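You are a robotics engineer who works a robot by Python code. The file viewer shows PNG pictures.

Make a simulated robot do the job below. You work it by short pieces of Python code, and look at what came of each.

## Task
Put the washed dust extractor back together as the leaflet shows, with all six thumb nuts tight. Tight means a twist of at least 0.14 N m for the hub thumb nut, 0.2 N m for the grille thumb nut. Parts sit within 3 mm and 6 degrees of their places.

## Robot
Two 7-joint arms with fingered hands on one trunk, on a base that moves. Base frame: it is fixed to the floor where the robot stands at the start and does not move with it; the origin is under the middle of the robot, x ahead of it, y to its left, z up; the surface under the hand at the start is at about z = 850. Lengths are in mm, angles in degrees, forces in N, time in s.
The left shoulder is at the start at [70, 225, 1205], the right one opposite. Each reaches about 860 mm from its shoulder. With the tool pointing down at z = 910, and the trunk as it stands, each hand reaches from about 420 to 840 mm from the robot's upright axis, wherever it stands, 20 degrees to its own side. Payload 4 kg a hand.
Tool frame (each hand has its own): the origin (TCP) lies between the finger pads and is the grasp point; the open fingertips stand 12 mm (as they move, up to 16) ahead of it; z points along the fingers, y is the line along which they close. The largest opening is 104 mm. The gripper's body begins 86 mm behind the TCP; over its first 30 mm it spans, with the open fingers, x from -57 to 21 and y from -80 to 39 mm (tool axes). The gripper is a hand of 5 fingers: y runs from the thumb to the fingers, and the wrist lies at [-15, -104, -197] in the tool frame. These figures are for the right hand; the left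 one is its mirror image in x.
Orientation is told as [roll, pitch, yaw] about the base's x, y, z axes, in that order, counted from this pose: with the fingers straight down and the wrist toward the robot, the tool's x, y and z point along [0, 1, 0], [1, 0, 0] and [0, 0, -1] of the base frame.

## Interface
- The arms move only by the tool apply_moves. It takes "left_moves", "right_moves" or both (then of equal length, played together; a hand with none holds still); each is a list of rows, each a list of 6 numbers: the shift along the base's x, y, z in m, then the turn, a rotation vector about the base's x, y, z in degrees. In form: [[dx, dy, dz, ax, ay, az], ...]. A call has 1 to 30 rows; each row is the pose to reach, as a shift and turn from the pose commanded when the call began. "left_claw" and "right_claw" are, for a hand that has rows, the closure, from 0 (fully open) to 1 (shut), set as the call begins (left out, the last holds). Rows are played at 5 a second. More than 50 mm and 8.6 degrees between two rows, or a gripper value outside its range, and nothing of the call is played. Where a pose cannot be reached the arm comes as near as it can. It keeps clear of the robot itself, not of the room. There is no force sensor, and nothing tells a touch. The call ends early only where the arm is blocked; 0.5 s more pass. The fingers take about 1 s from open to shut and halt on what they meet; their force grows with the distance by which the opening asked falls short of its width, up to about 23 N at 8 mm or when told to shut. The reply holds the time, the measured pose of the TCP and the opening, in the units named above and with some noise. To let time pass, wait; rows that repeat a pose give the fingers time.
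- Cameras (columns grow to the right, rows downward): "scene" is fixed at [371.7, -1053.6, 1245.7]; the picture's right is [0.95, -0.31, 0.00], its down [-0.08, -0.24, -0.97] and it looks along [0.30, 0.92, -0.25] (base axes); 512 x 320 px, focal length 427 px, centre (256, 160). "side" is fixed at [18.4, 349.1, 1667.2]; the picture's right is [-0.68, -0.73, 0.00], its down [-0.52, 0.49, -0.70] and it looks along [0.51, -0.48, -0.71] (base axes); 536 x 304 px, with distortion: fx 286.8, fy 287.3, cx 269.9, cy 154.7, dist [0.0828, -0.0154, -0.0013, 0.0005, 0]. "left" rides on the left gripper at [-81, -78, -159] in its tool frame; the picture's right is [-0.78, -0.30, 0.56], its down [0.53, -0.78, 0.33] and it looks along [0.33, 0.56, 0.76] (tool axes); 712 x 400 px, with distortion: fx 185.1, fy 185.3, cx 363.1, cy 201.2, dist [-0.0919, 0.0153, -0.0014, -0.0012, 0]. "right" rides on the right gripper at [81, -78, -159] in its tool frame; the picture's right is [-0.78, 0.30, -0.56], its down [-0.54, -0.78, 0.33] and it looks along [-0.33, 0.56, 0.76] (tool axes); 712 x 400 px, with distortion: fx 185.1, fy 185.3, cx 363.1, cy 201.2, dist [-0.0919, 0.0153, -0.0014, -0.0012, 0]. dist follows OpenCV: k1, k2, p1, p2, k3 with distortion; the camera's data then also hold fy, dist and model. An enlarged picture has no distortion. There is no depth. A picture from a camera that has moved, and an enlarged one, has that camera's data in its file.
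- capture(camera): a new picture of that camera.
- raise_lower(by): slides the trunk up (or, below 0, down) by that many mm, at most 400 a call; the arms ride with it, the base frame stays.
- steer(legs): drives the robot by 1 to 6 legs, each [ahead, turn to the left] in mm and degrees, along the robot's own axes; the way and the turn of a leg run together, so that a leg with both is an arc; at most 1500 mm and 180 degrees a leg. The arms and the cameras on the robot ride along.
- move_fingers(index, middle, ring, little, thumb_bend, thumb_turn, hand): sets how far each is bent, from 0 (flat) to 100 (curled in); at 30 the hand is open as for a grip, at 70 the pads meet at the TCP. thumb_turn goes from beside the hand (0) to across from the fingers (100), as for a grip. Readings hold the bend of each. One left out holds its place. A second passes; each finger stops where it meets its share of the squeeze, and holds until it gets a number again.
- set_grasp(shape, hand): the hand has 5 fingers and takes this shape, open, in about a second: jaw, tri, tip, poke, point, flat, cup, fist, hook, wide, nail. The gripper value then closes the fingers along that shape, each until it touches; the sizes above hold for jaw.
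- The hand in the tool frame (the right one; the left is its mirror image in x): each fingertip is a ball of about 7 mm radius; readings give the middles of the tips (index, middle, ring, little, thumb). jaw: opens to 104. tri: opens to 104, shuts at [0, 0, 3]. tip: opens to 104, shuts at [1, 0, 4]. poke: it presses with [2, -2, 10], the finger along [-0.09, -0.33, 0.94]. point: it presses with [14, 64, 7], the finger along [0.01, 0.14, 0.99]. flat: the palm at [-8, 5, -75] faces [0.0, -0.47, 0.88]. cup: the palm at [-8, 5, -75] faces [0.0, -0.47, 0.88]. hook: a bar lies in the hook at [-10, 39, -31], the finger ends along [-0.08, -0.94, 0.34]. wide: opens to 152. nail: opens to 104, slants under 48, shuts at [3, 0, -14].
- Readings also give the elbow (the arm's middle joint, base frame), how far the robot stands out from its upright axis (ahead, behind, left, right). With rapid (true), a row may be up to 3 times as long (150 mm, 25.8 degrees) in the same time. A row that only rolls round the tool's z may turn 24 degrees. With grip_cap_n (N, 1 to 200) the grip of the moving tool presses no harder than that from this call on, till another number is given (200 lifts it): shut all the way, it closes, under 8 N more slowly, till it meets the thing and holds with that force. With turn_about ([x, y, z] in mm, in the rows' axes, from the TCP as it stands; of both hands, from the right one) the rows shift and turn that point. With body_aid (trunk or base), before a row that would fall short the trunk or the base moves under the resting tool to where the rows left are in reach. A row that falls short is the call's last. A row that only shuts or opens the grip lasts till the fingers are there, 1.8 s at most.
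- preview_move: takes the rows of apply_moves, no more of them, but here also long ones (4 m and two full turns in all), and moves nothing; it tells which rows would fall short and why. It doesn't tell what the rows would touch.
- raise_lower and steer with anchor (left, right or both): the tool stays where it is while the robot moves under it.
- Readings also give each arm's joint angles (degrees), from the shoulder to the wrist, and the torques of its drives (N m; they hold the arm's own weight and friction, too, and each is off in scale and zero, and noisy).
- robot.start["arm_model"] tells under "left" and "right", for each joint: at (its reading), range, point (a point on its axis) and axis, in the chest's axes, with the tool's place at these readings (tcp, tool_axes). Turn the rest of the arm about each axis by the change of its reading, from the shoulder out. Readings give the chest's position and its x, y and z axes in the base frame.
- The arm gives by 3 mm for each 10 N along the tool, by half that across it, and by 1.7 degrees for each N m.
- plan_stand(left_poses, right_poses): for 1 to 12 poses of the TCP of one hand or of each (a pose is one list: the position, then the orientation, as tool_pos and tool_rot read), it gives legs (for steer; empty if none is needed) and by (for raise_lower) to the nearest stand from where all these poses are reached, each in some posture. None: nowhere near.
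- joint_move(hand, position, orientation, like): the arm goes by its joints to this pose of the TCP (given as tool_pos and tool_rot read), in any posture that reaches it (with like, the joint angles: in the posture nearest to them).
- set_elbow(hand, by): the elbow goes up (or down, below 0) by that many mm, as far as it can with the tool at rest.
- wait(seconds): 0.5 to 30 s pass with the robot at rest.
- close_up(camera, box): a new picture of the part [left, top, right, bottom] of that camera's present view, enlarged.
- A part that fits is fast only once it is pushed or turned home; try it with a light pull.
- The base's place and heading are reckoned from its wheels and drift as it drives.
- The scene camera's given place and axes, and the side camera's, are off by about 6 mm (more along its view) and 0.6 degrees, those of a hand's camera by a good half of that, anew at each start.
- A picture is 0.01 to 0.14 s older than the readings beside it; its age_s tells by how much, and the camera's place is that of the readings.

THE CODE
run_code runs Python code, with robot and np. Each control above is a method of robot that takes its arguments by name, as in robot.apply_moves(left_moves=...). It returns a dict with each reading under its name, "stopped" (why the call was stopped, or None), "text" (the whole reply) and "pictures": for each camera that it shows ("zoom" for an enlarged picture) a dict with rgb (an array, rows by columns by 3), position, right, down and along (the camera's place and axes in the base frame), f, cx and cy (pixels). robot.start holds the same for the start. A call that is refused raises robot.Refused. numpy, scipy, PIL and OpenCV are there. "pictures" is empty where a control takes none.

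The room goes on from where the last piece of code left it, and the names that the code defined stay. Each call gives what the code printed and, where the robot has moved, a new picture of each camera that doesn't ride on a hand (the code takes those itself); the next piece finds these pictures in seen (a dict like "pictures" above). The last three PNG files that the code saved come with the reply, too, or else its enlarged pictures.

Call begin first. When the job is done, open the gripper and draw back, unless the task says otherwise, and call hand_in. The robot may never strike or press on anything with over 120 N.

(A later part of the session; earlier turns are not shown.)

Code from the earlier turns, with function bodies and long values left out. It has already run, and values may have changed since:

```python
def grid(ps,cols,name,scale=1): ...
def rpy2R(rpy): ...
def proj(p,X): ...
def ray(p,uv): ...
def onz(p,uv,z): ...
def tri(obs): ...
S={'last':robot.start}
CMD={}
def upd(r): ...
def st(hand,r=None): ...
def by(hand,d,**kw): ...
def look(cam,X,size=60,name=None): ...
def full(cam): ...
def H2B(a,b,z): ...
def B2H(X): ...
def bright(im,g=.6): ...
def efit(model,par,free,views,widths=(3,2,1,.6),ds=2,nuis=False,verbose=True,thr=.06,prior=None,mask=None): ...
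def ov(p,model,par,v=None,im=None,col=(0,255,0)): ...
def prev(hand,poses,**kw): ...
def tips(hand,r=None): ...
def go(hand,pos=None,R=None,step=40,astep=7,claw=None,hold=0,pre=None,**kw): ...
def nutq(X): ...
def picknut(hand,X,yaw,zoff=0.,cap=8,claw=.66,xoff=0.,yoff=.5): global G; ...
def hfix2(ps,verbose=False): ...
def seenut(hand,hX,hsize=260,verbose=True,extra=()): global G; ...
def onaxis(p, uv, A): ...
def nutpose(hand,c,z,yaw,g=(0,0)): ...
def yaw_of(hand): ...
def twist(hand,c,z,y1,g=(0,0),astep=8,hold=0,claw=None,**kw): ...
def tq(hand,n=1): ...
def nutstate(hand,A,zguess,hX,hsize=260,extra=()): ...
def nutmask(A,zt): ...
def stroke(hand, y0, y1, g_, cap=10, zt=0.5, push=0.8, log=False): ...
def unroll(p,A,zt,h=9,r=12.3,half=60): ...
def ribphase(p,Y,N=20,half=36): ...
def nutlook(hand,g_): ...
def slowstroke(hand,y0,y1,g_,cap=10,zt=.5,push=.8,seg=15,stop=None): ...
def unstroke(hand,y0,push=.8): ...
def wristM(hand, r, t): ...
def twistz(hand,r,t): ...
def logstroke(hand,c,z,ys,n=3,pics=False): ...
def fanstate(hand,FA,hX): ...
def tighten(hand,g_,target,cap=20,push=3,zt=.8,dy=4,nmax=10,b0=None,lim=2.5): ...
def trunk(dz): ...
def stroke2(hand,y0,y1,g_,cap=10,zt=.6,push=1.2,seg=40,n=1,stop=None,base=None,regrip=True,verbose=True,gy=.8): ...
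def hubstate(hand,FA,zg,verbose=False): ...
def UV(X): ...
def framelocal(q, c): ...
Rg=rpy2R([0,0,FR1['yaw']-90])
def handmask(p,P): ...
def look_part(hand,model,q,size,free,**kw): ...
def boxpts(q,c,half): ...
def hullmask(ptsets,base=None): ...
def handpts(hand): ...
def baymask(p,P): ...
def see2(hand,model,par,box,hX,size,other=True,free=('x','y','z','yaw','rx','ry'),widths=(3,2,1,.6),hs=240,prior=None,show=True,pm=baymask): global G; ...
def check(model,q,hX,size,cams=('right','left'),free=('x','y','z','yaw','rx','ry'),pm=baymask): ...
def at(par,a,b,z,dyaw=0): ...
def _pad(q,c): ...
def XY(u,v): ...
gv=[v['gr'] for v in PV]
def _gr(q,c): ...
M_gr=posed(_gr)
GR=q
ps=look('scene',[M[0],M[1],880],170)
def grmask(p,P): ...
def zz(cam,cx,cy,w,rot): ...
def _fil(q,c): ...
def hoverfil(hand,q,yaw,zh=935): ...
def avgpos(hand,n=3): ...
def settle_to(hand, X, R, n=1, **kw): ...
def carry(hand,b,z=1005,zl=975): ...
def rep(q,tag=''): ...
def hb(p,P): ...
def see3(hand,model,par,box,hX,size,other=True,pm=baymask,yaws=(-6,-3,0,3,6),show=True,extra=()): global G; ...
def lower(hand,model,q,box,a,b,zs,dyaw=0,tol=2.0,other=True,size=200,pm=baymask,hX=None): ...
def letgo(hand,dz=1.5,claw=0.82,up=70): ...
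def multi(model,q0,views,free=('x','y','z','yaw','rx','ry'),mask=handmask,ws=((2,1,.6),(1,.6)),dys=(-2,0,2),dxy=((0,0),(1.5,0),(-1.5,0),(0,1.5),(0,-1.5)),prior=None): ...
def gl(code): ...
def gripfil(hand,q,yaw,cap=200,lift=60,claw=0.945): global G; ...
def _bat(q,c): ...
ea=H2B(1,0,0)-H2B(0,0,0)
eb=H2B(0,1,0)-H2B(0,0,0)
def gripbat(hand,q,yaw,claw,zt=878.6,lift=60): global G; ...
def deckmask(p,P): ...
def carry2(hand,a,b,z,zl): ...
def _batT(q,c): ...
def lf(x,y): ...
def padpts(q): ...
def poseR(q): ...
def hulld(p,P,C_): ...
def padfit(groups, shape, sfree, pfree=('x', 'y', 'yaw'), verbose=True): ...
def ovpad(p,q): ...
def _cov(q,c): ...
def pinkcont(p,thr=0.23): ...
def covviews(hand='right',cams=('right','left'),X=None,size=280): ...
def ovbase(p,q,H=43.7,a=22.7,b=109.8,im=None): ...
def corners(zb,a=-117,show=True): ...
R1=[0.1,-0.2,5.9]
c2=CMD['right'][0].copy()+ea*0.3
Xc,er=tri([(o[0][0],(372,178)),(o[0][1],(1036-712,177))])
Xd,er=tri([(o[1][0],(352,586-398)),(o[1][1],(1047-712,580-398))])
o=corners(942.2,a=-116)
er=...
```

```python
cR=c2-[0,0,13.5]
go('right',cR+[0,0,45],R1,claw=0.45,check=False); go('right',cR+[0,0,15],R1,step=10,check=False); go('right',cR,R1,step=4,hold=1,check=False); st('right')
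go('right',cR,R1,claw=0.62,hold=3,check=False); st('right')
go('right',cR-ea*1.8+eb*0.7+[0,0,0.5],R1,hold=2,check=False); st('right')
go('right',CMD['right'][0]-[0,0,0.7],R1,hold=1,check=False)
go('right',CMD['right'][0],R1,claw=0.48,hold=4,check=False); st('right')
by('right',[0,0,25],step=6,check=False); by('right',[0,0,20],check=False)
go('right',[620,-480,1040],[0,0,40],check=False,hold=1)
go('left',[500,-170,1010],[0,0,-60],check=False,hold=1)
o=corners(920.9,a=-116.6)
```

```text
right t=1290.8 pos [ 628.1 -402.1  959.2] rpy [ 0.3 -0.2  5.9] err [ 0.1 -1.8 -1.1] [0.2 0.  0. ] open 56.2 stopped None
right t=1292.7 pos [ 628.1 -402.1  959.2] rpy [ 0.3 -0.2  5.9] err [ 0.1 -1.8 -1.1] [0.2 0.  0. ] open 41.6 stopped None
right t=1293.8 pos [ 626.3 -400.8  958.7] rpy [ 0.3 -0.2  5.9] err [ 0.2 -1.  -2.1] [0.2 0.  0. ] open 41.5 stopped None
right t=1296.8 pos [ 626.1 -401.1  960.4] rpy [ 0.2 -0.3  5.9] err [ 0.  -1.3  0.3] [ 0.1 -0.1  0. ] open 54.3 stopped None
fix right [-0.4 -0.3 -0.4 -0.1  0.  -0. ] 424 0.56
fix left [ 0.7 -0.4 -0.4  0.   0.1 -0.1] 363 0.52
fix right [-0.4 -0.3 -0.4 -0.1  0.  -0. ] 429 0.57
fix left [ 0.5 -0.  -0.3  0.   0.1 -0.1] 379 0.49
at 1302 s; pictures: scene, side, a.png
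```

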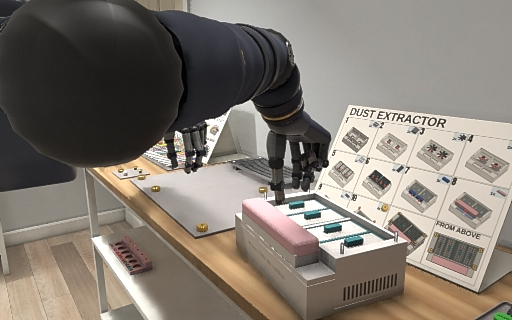

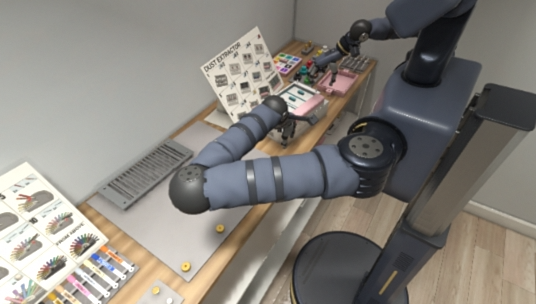

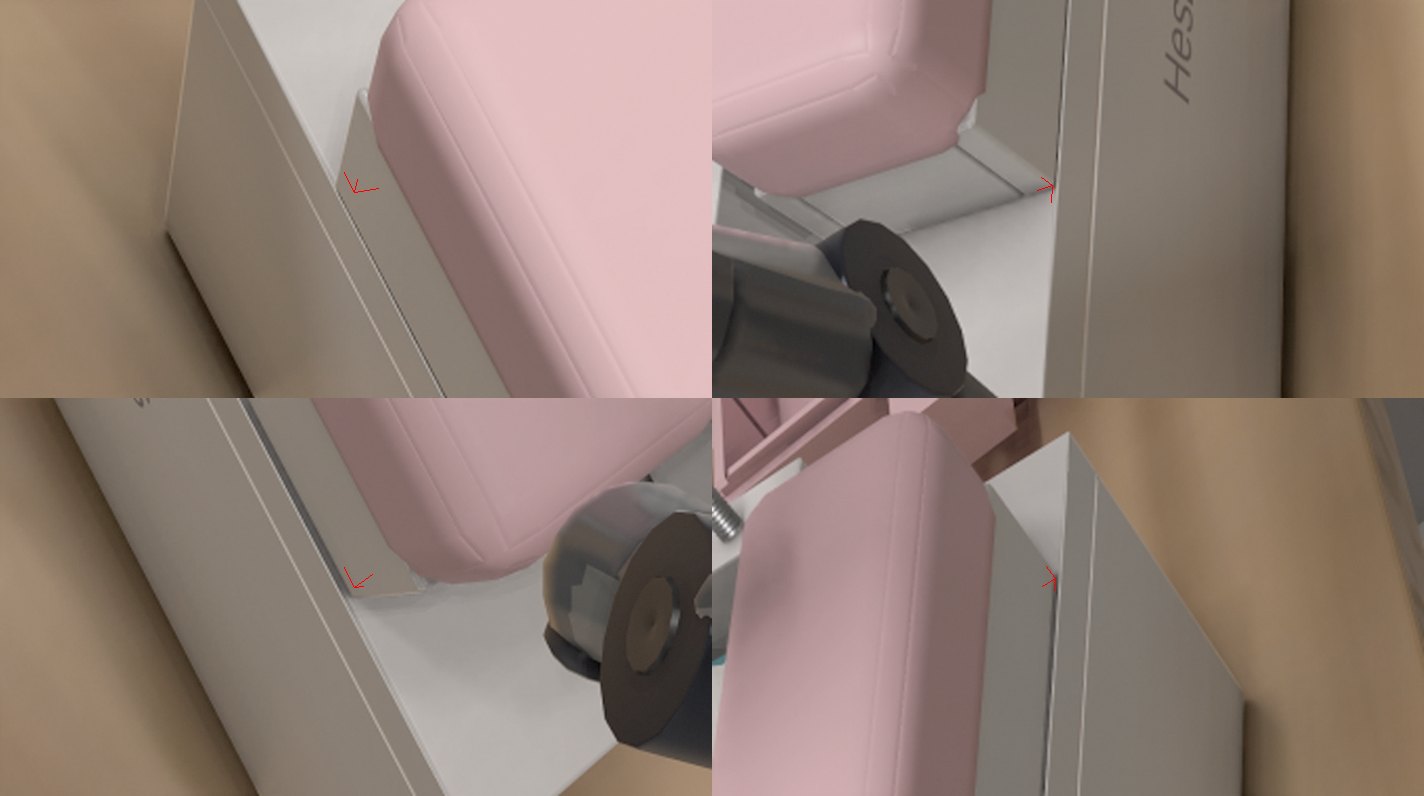

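```python
for nm,obs in [('FL bottom',[(o[0][0],(337,192)),(o[0][1],(1056-712,187))]),('FR bottom',[(o[1][0],(353,598-398)),(o[1][1],(1055-712,574-398))])]:
    X,er=tri(obs); print(nm,np.round(B2H(X),1),er)
go('right',[700,-560,1080],[0,0,40],check=False)
go('left',[560,50,1000],[0,0,-10],check=False); go('left',[600,230,930],[0,0,13],check=False,hold=1)
GV=[look('left',[*XY(800,-90),868],110),look('left',[*XY(800,110),868],110),look('left',[*XY(850,10),875],380)]
GV.append(look('scene',[*XY(830,-60),868],170))
grid([bright(v['rgb'],0.7) for v in GV],2,'a.png',1.2)
```

```text
FL bottom [-118.1  107.7  920.9] [0.56 0.56]
FR bottom [-117.  -108.2  920.9] [0.36 0.36]
at 1306 s; pictures: scene, side, a.png
```

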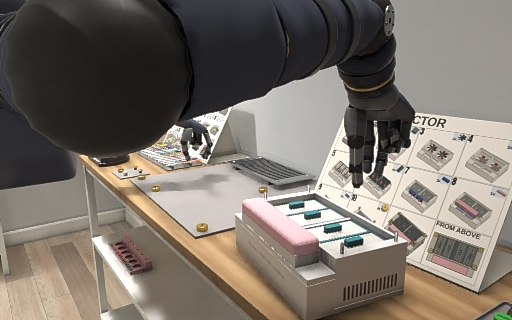

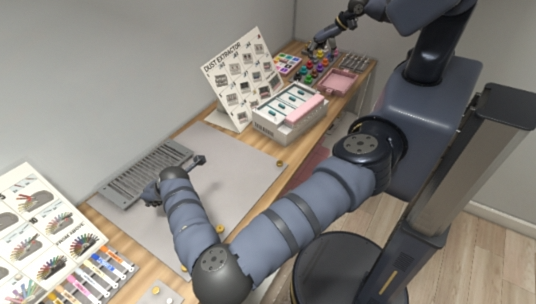

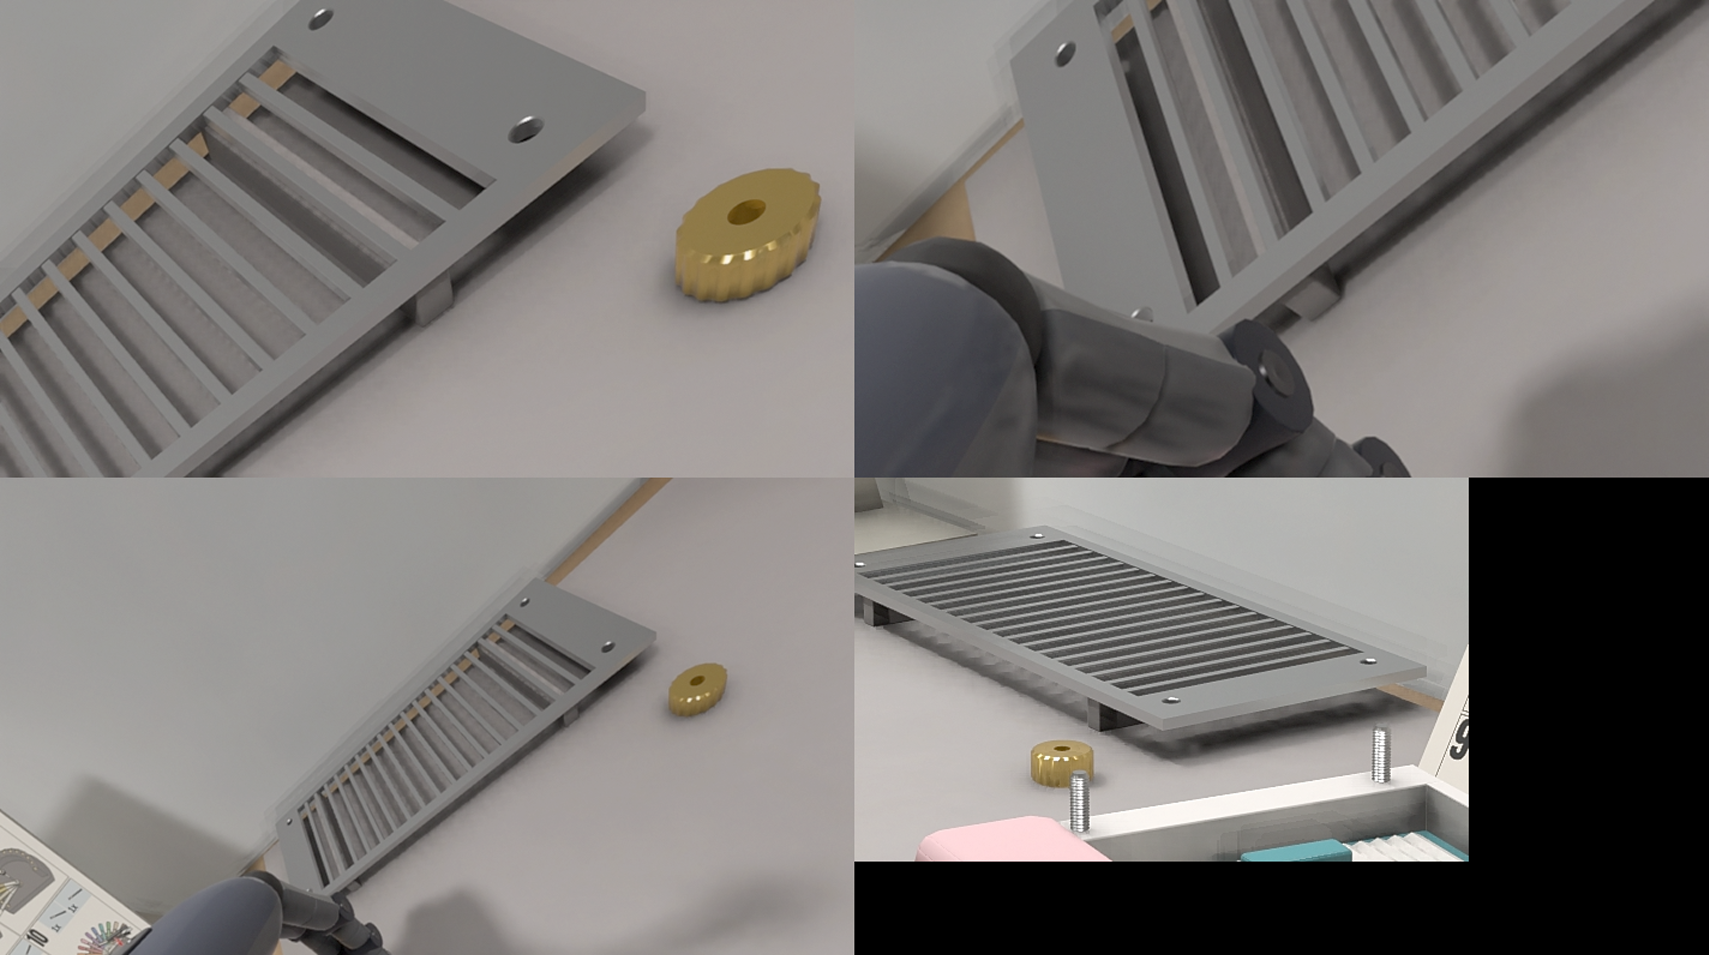

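```python
gv2=gv+[GV[0],GV[2]]
q=efit(M_gr,dict(GR,lb=156.5,rh=3.7,hb=137.6,ha=52.25),['x','y','z','yaw','la','lb'],gv2,widths=(2,1,.6),mask=handmask)
q=efit(M_gr,q,['x','y','z','yaw','la','lb','rh','ha','hb'],gv2,widths=(1,.6,.4),nuis=True,mask=handmask); GR={k:v for k,v in q.items() if k not in('V','inl','n')}
print(UV([q['x'],q['y'],0]))
pw=GV[2]
for uv in [((640)/1.2,(480-478)/1.2),(548/1.2,(574-478)/1.2),(250/1.2,(860-478)/1.2)]:
    print([np.round(UV(onz(pw,uv,z)),0) for z in (850,854)])
Xt,er=tri([(GV[0],(646/1.2,93/1.2)),(gv[3],(1269-712,662-398))]); print('corner top',Xt,er)
ray=onz(GV[0],(646/1.2,110/1.2),Xt[2]-4); print('thickness check',np.round(ray-Xt,1), np.round(onz(GV[0],(646/1.2,110/1.2),Xt[2]-5)-Xt,1))
go('left',[640,200,1000],[0,0,13.3],check=False)
upd(robot.set_grasp(shape='wide',hand='left')); print(S['last']['left_opening'],S['last']['left_fingertips'])
ps=look('scene',[640,200,1030],260)
go('left',[640,200,1000],[0,0,13.3],claw=0.1,hold=4,grip_cap_n=200,check=False); print(S['last']['left_opening'],S['last']['left_fingertips'])
Rg=rpy2R([0,0,13.3]); Rh=rpy2R([0,0,5.72])
r=prev('left',[(np.array([826,201,950.]),Rg),(np.array([826,201,865.]),Rg),(np.array([760,150,1020.]),Rg),(np.array([720,-150,1020.]),Rh),(H2B(12,5,1010),Rh),(H2B(12,5,950),Rh)])
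grid([ps,look('side',[640,200,1030],300),ov(gv[3],M_gr,GR),ov(GV[0],M_gr,GR)],2,'a.png',1.2)
```

```text
{'x': 826.94, 'y': 201.12, 'z': 877.53, 'yaw': 13.15, 'la': 69.38, 'lb': 156.65} n 750 med 0.269 inl 0.35
{'x': 826.58, 'y': 201.11, 'z': 878.16, 'yaw': 13.2, 'la': 69.26, 'lb': 156.36, 'rh': 3.35, 'ha': 52.11, 'hb': 136.98} n 752 med 0.065 inl 0.55
[850.66818561   9.97974514   0.        ]
[array([ 966., -262.,  850.]), array([ 960., -257.,  854.])]
[array([ 958., -174.,  850.]), array([ 951., -170.,  854.])]
[array([947., 239., 850.]), array([940., 235., 854.])]
corner top [795.61274977  32.97607474 877.01266583] [0.32 0.32]
Traceback (most recent call last):
  File "code207", line 9, in <module>
    ray=onz(GV[0],(646/1.2,110/1.2),Xt[2]-4); print('thickness check',np.round(ray-Xt,1), np.round(onz(GV[0],(646/1.2,110/1.2),Xt[2]-5)-Xt,1))
                                                                                                   ~~~^^^^^^^^^^^^^^^^^^^^^^^^^^^^^^^^^
  File "code4", line 33, in onz
    d=ray(p,uv); o=np.array(p['position'],float); return o+d*(z-o[2])/d[2]
TypeError: 'numpy.ndarray' object is not callable
at 1306 s; pictures: none, as the robot has not moved
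```

```python
def ray(p,uv):
    o=np.array(p['position'],float); r_,d_,a_=[np.array(p[k],float) for k in ('right','down','along')]
    uv=np.array(uv,float); f=p['f']; xy=(uv-[p['cx'],p['cy']])/f
    for i in range(25):
        e=uv-np.ravel(proj(p,o+300*(a_+r_*xy[0]+d_*xy[1])))[:2]
        xy=xy+e/f
        if np.abs(e).max()<1e-4: break
    d=a_+r_*xy[0]+d_*xy[1]; return d/np.linalg.norm(d)
print(tri([(GV[0],(646/1.2,93/1.2)),(gv[3],(1269-712,662-398))]))
print('thickness',[(h_,np.round(onz(GV[0],(646/1.2,110/1.2),Xt[2]-h_)-Xt,1)) for h_ in (3,4,5,6)])
go('left',[640,200,1000],[0,0,13.3],check=False)
upd(robot.set_grasp(shape='wide',hand='left')); print(S['last']['left_opening'],S['last']['left_fingertips'])
ps=look('scene',[640,200,1030],260)
go('left',[640,200,1000],[0,0,13.3],claw=0.1,hold=4,grip_cap_n=200,check=False); print(S['last']['left_opening'],S['last']['left_fingertips'])
Rg=rpy2R([0,0,13.3]); Rh=rpy2R([0,0,5.72])
r=prev('left',[(np.array([826,201,950.]),Rg),(np.array([826,201,865.]),Rg),(np.array([760,150,1020.]),Rg),(np.array([720,-150,1020.]),Rh),(H2B(12,5,1010),Rh),(H2B(12,5,950),Rh)])
grid([ps,look('side',[640,200,1030],300),ov(gv[3],M_gr,GR),ov(GV[0],M_gr,GR)],2,'a.png',1.2)
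```

```text
(array([795.61274977,  32.97607474, 877.01266583]), array([0.32, 0.32]))
thickness [(3, array([-1.9,  0.4, -3. ])), (4, array([-0.7, -0.1, -4. ])), (5, array([ 0.4, -0.6, -5. ])), (6, array([ 1.6, -1. , -6. ]))]
149.6 [[-5.7, 80.7, -12.8], [10.8, 81.3, -12.1], [27.9, 78.6, -15.3], [45.9, 68.9, -28.8], [0.7, -82.1, -13.4]]
139.9 [[-6.8, 75.3, -8.0], [11.5, 76.1, -6.5], [28.2, 76.5, -11.3], [42.7, 69.9, -29.0], [0.0, -76.1, -9.3]]
left every row is in reach
left fingertips at the last pose, as now bent (base frame): [[808.0, -386.0, 959.0], [807.0, -369.0, 958.0], [806.0, -352.0, 962.0], [798.0, -338.0, 980.0], [657.0, -395.0, 960.0]]
at 1310 s; pictures: scene, side, a.png
```

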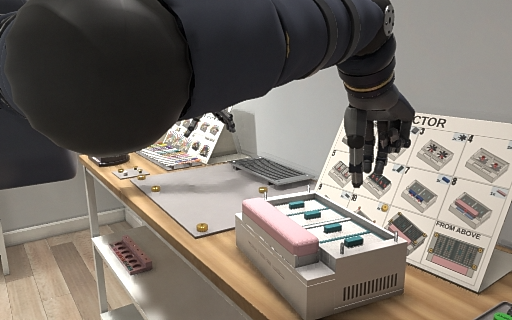

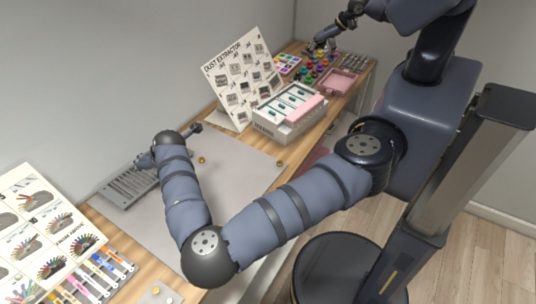

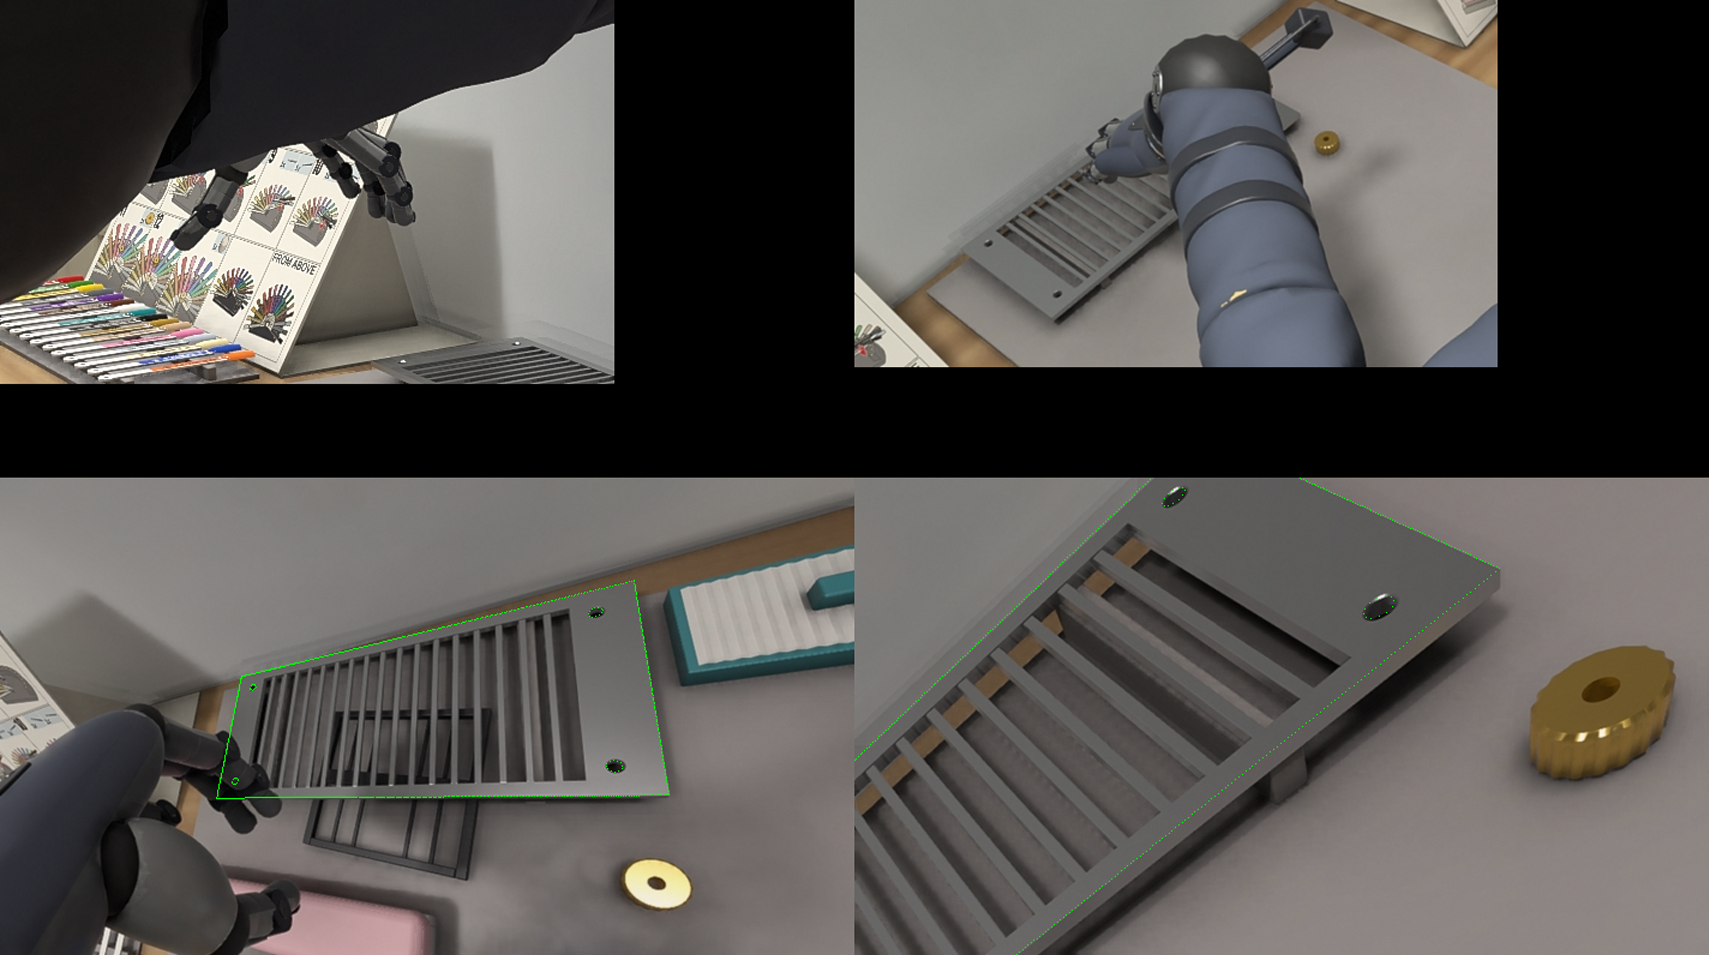

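```python
go('left',[640,60,905],[0,0,-17],claw=0.11,check=False,hold=2); st('left'); print(S['last']['left_bend'],S['last']['left_fingertips'])
ps=look('scene',[640,60,945],170)
grid([bright(ps['rgb'],0.6)],1,'a.png',2.5)
```

```text
left t=1311.6 pos [639.9  59.1 907.1] rpy [  0.1  -0.2 -16.9] err [-0.1 -0.9  2.1] [ 0.  -0.2  0.1] open 136.0 stopped None
[21.0, 21.0, 20.0, 11.0, 0.0, 100.0] [[-5.7, 74.4, -7.5], [11.5, 75.2, -6.6], [28.3, 75.0, -10.2], [43.0, 70.8, -30.0], [-0.2, -74.9, -8.0]]
at 1312 s; pictures: scene, side, a.png
```

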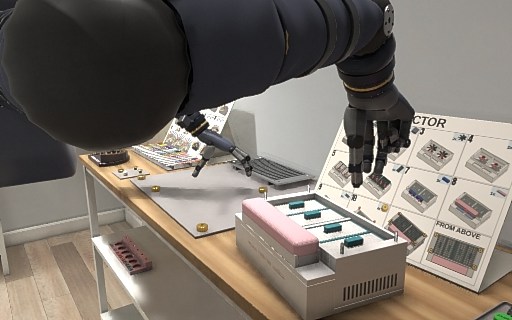

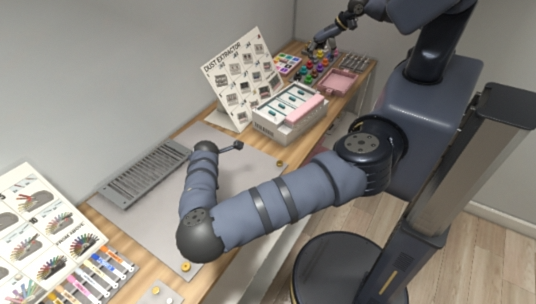

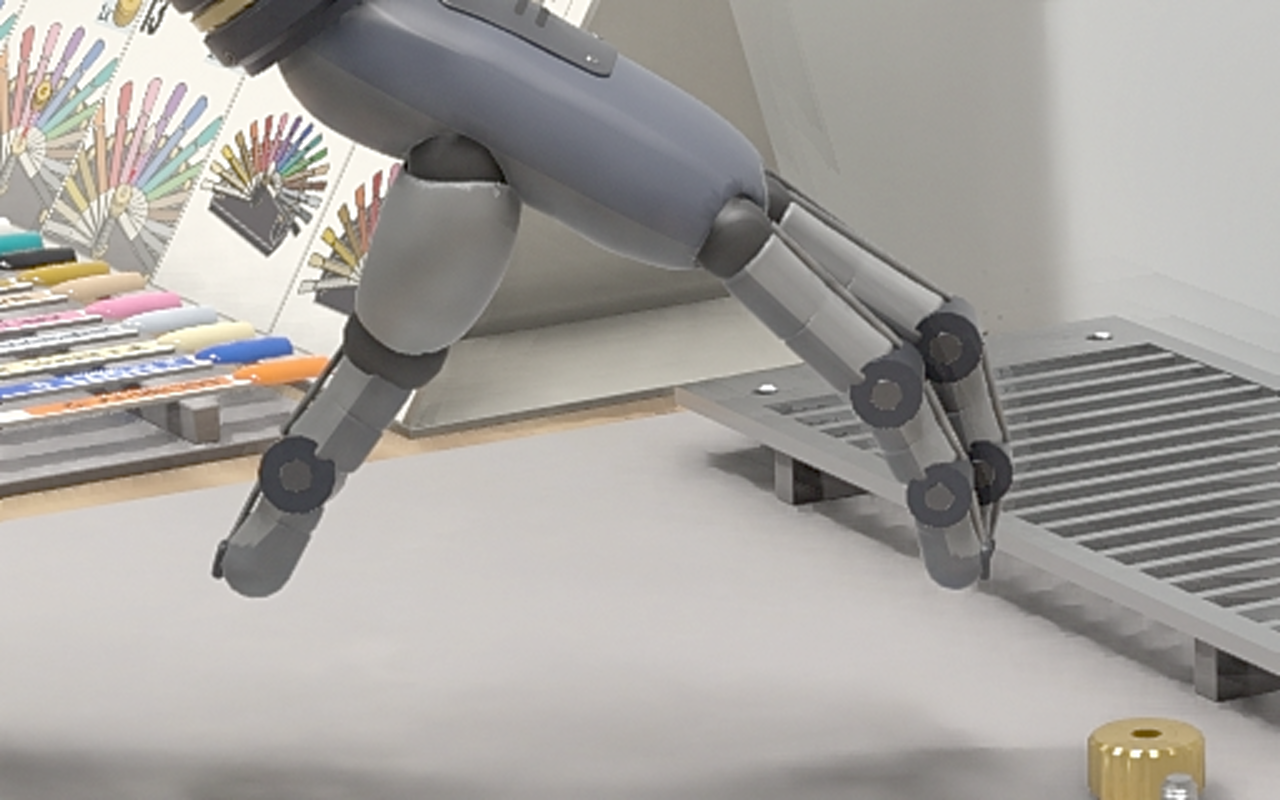

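```python
Rg=rpy2R([0,0,GR['yaw']])
Tg=np.array([GR['x'],GR['y'],0])-Rg@np.array([6,1.0,0])
go('left',[700,150,940],Rg,claw=0.0,check=False); go('left',[Tg[0]-25,Tg[1]-6,925],Rg,step=20,check=False,hold=1)
go('left',[Tg[0]-6,Tg[1]-1.4,900],Rg,step=6,check=False,hold=2); st('left'); print(np.round([UV(t_) for t_ in tips('left')],1))
p=look('left',[GR['x'],GR['y'],878],360); pw=look('left',[*XY(935,0),878],120)
q=efit(M_gr,GR,['x','y','yaw'],[p],widths=(2,1,.6),mask=handmask)
grid([ov(p,M_gr,q),bright(pw['rgb']),bright(look('scene',[*XY(900,0),900],170)['rgb']),look('side',[*XY(900,0),900],200)],2,'a.png',1.2)
```

```text
left t=1316.6 pos [821.5 193.5 902.2] rpy [-0.2  0.1 13. ] err [ 0.5 -0.1  2.2] [-0.2  0.1 -0.2] open 151.8 stopped None
[[926.5  -2.2 915.8]
 [928.2  15.1 915.1]
 [928.   31.6 918.9]
 [922.1  50.  939.9]
 [759.8   3.9 916.8]]
{'x': 827.7, 'y': 200.97, 'yaw': 13.16} n 92 med 0.247 inl 0.49
at 1317 s; pictures: scene, side, a.png
```

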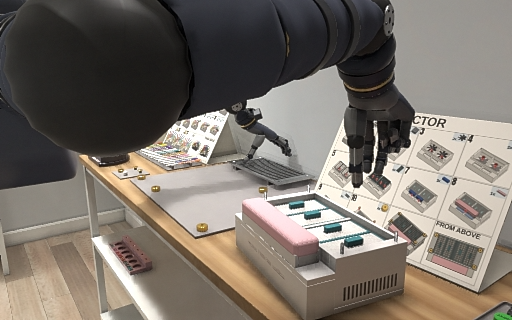

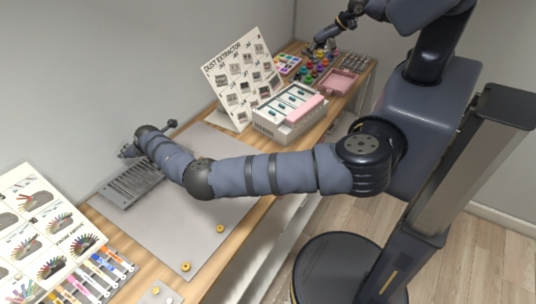

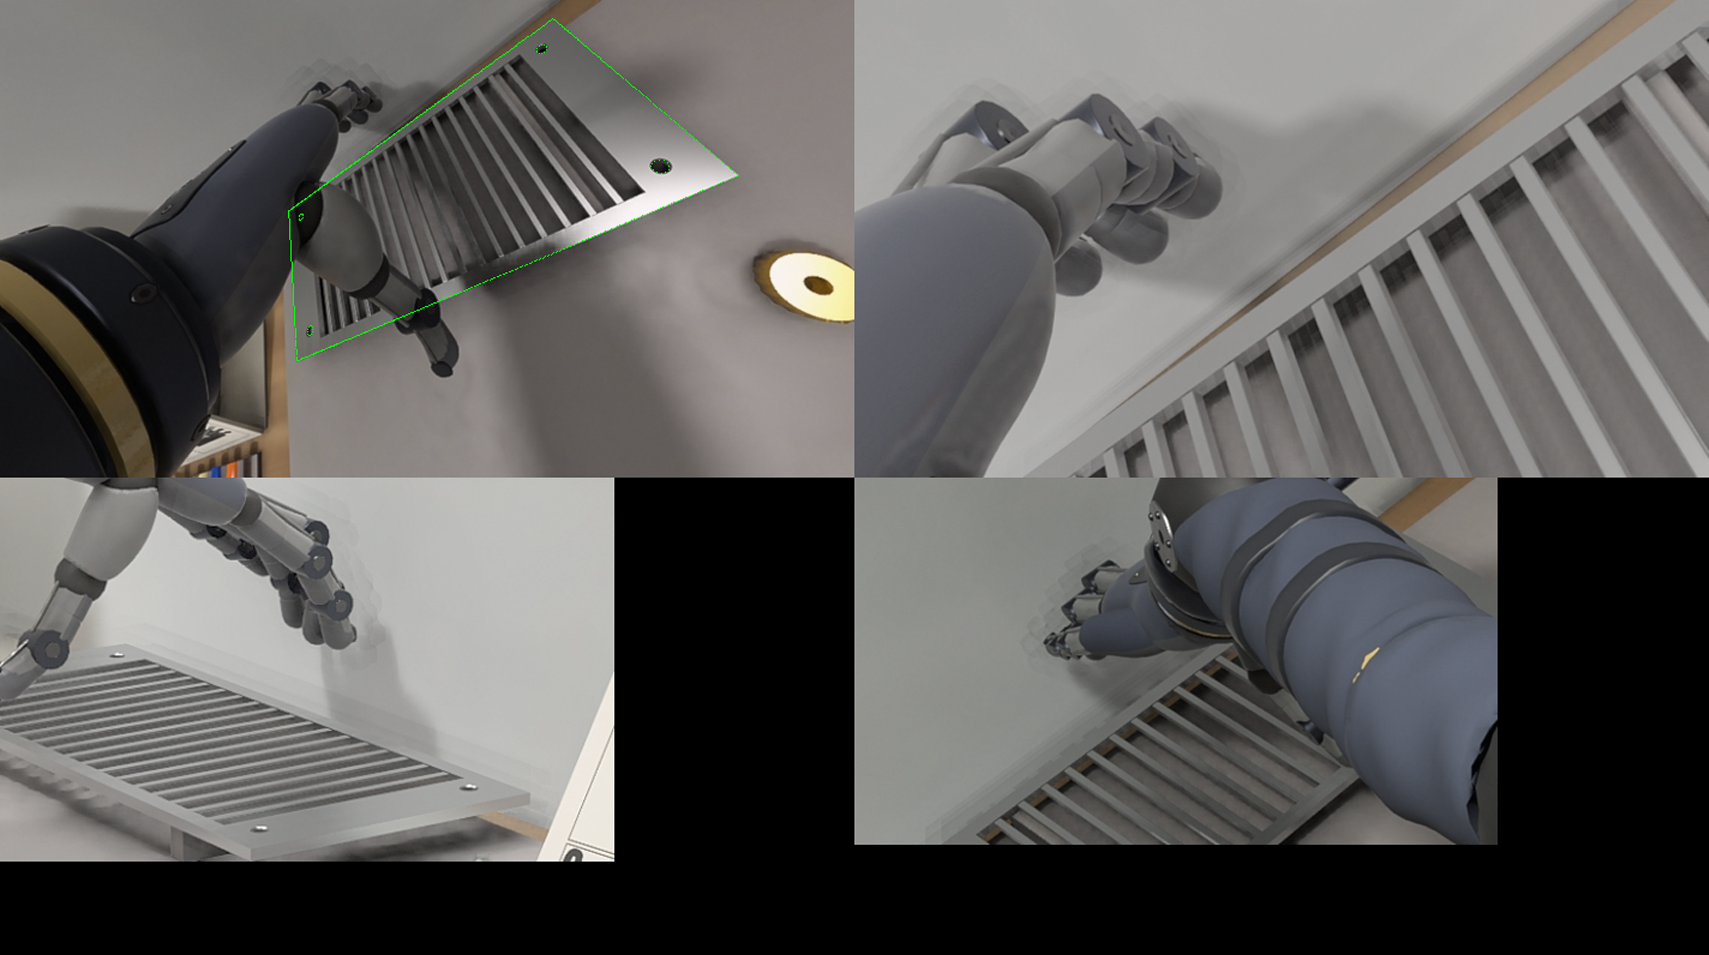

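```python
uhat=np.array([.9744,.225,0]); vhat=np.array([-.225,.9744,0])
c0=CMD['left'][0]+uhat*4.2
go('left',c0-[0,0,15],Rg,step=4,hold=1,check=False); st('left'); print(np.round([UV(t_) for t_ in tips('left')],1))
go('left',c0-[0,0,28],Rg,step=3,hold=1,check=False); st('left')
go('left',c0-[0,0,36.5],Rg,step=3,hold=1,check=False); st('left'); print(np.round([UV(t_) for t_ in tips('left')],1))
p=look('left',[GR['x'],GR['y'],878],360)
grid([ov(p,M_gr,GR),bright(look('scene',[*XY(850,0),885],190)['rgb'])],2,'a.png',1.3)
```

```text
left t=1318.4 pos [826.5 195.1 887. ] rpy [-0.2  0.1 13. ] err [1.4 0.5 2. ] [-0.2  0.1 -0.2] open 151.8 stopped None
[[931.8  -1.8 900.6]
 [933.5  15.5 899.9]
 [933.3  32.  903.7]
 [927.3  50.5 924.7]
 [765.1   4.3 901.6]]
left t=1319.7 pos [825.5 194.6 873.9] rpy [-0.2  0.1 13. ] err [0.4 0.  1.9] [-0.2  0.1 -0.2] open 151.8 stopped None
left t=1320.6 pos [825.7 194.8 865.5] rpy [-0.2  0.1 13.1] err [0.6 0.2 2. ] [-0.2  0.1 -0.1] open 151.8 stopped None
[[930.9  -1.8 879.1]
 [932.6  15.5 878.4]
 [932.4  32.  882.2]
 [926.4  50.5 903.2]
 [764.2   4.  880.1]]
at 1321 s; pictures: scene, side, a.png
```

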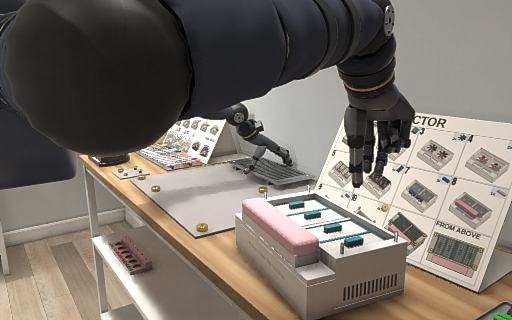

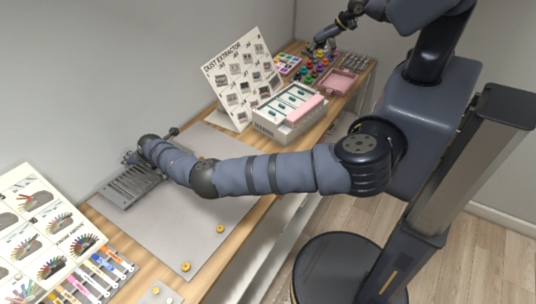

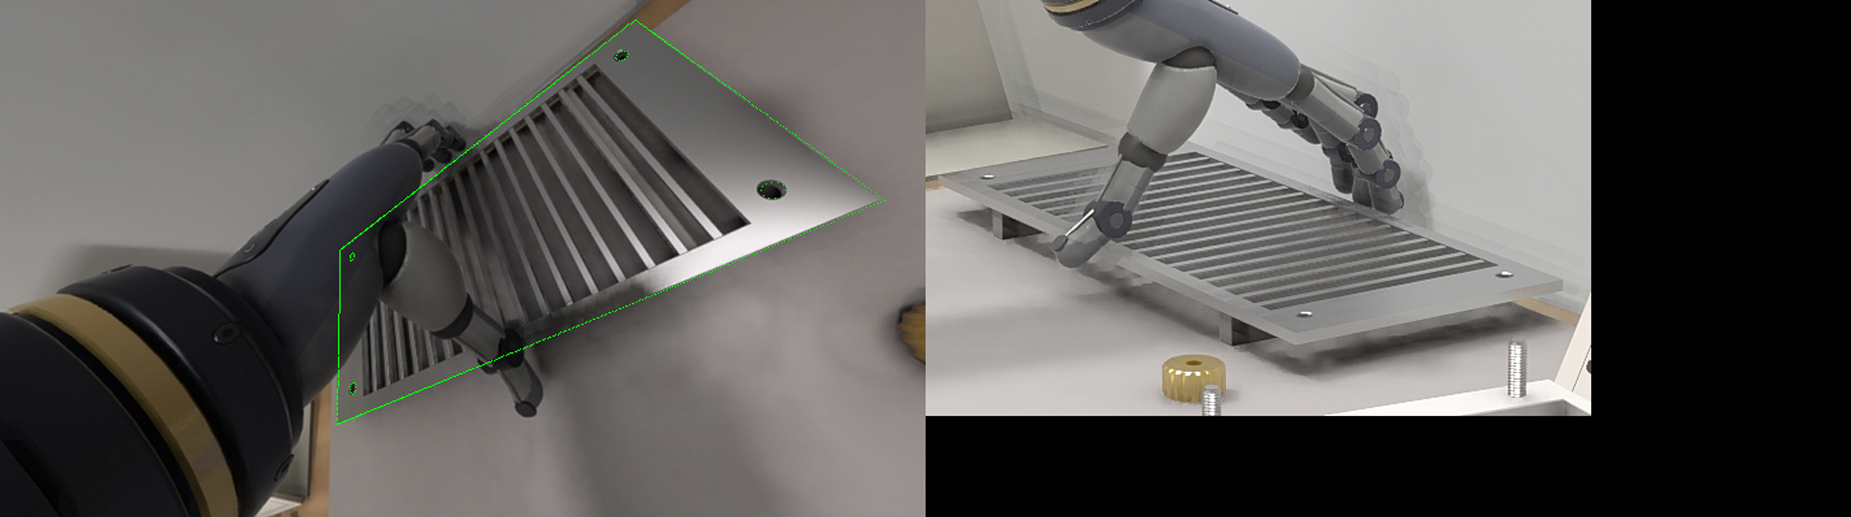

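```python
c1=CMD['left'][0].copy()
go('left',c1,Rg,claw=0.05,hold=2,check=False); st('left'); print(np.round([UV(t_) for t_ in tips('left')],1))
go('left',c1,Rg,claw=0.135,hold=3,check=False); st('left'); print(np.round([UV(t_) for t_ in tips('left')],1))
s0=look('scene',[*XY(850,0),885],190)
go('left',c1+[0,0,7],Rg,step=2,hold=3,check=False); st('left'); print(np.round([UV(t_) for t_ in tips('left')],1))
p=look('left',[GR['x'],GR['y'],878],360)
q=multi(M_gr,dict(GR,z=884,rx=0,ry=0),[p],dys=(0,))
grid([bright(s0['rgb']),bright(look('scene',[*XY(850,0),885],190)['rgb']),ov(p,M_gr,q)],2,'a.png',1.3)
```

```text
left t=1322.2 pos [826.3 194.  865.6] rpy [-0.2  0.1 13. ] err [ 1.2 -0.6  2.1] [-0.2  0.1 -0.2] open 146.5 stopped None
[[927.2  -2.8 876.8]
 [926.7  14.2 875.2]
 [925.1  31.1 876.4]
 [919.6  46.9 895.7]
 [770.    2.4 875.6]]
left t=1323.2 pos [826.2 193.9 865.7] rpy [-0.2  0.1 13. ] err [ 1.1 -0.7  2.2] [-0.2  0.1 -0.2] open 143.2 stopped None
[[925.8  -2.5 875.1]
 [926.9  13.8 874.1]
 [926.1  30.5 878. ]
 [919.3  47.5 894.3]
 [771.7   3.8 875.9]]
left t=1325.1 pos [826.7 194.1 875.1] rpy [-0.2 -0.1 13. ] err [ 1.6 -0.5  4.6] [-0.2 -0.1 -0.2] open 134.7 stopped None
[[922.7  -2.3 881.6]
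 [924.3  14.2 881.6]
 [927.1  29.8 886.8]
 [915.2  47.2 900.7]
 [775.3   3.  881.8]]
{'x': 826.64, 'y': 201.1, 'z': 883.81, 'yaw': 13.91, 'rx': 1.85, 'ry': -1.85} 78 0.5
at 1325 s; pictures: scene, side, a.png
```

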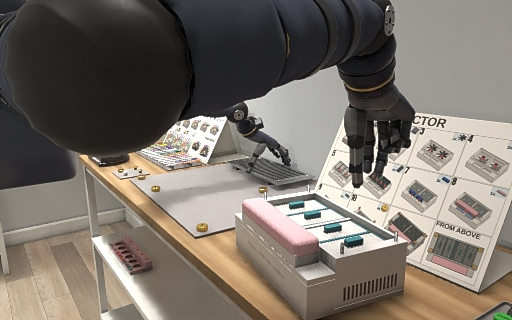

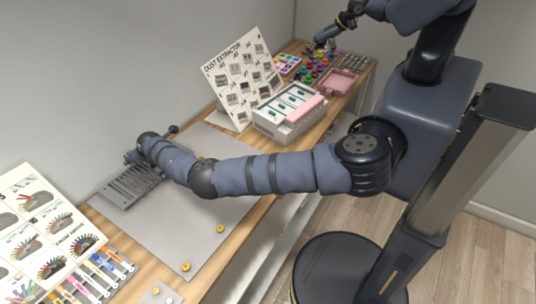

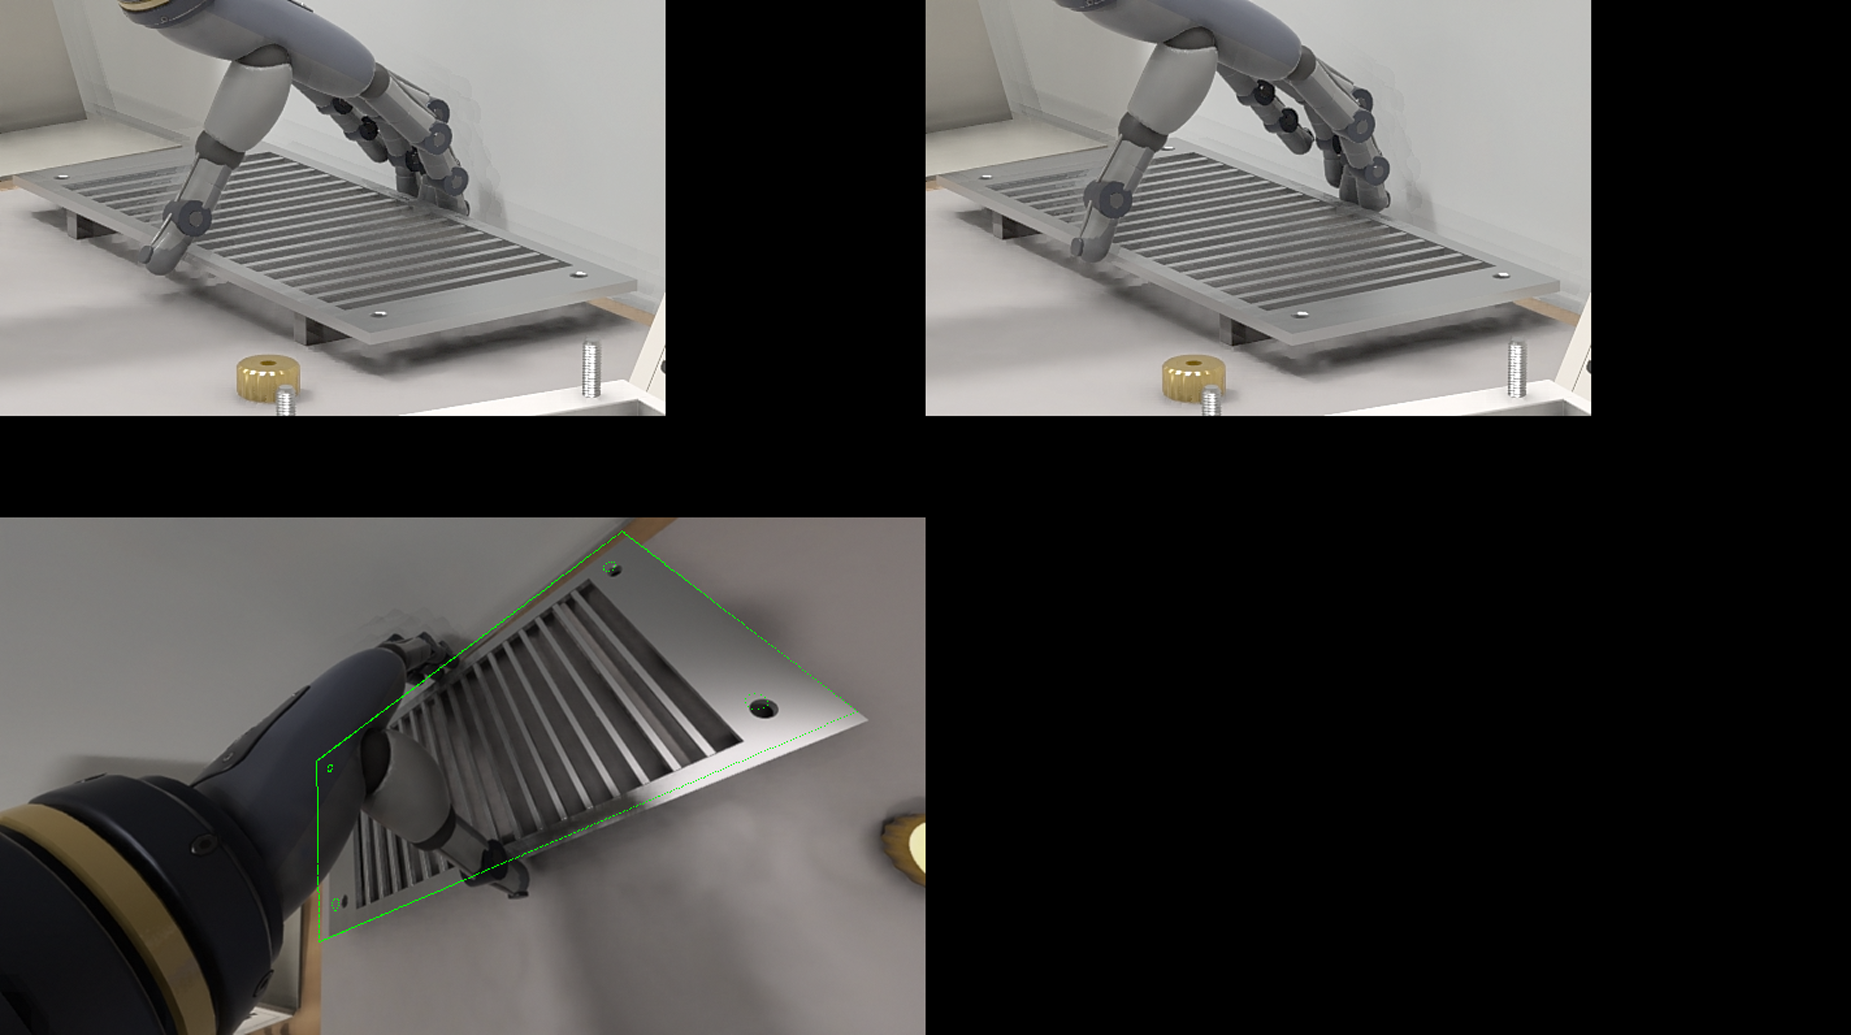

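```python
go('left',CMD['left'][0],Rg,claw=0.0,hold=3,check=False); st('left')
go('left',c1+[0,0,30],Rg,step=6,check=False); go('left',[700,230,990],[0,0,30],check=False,hold=1)
pA=full('left'); p=look('left',[GR['x'],GR['y'],878],380)
q=multi(M_gr,dict(GR,rx=0,ry=0),[p],free=('x','y','yaw'),dys=(0,))
zA=look('left',[*XY(790,250),930],300)
go('left',[620,280,1000],[0,0,45],check=False,hold=1)
zB=look('left',[*XY(790,250),930],300)
grid([ov(p,M_gr,q),zA,zB,look('side',[*XY(790,250),930],400)],2,'a.png',1.3)
```

```text
left t=1326.8 pos [825.1 194.8 872.6] rpy [-0.2  0.1 13. ] err [0.  0.2 2.1] [-0.2  0.1 -0.2] open 151.5 stopped None
{'x': 824.79, 'y': 200.39, 'yaw': 13.04} 167 0.63
at 1331 s; pictures: scene, side, a.png
```

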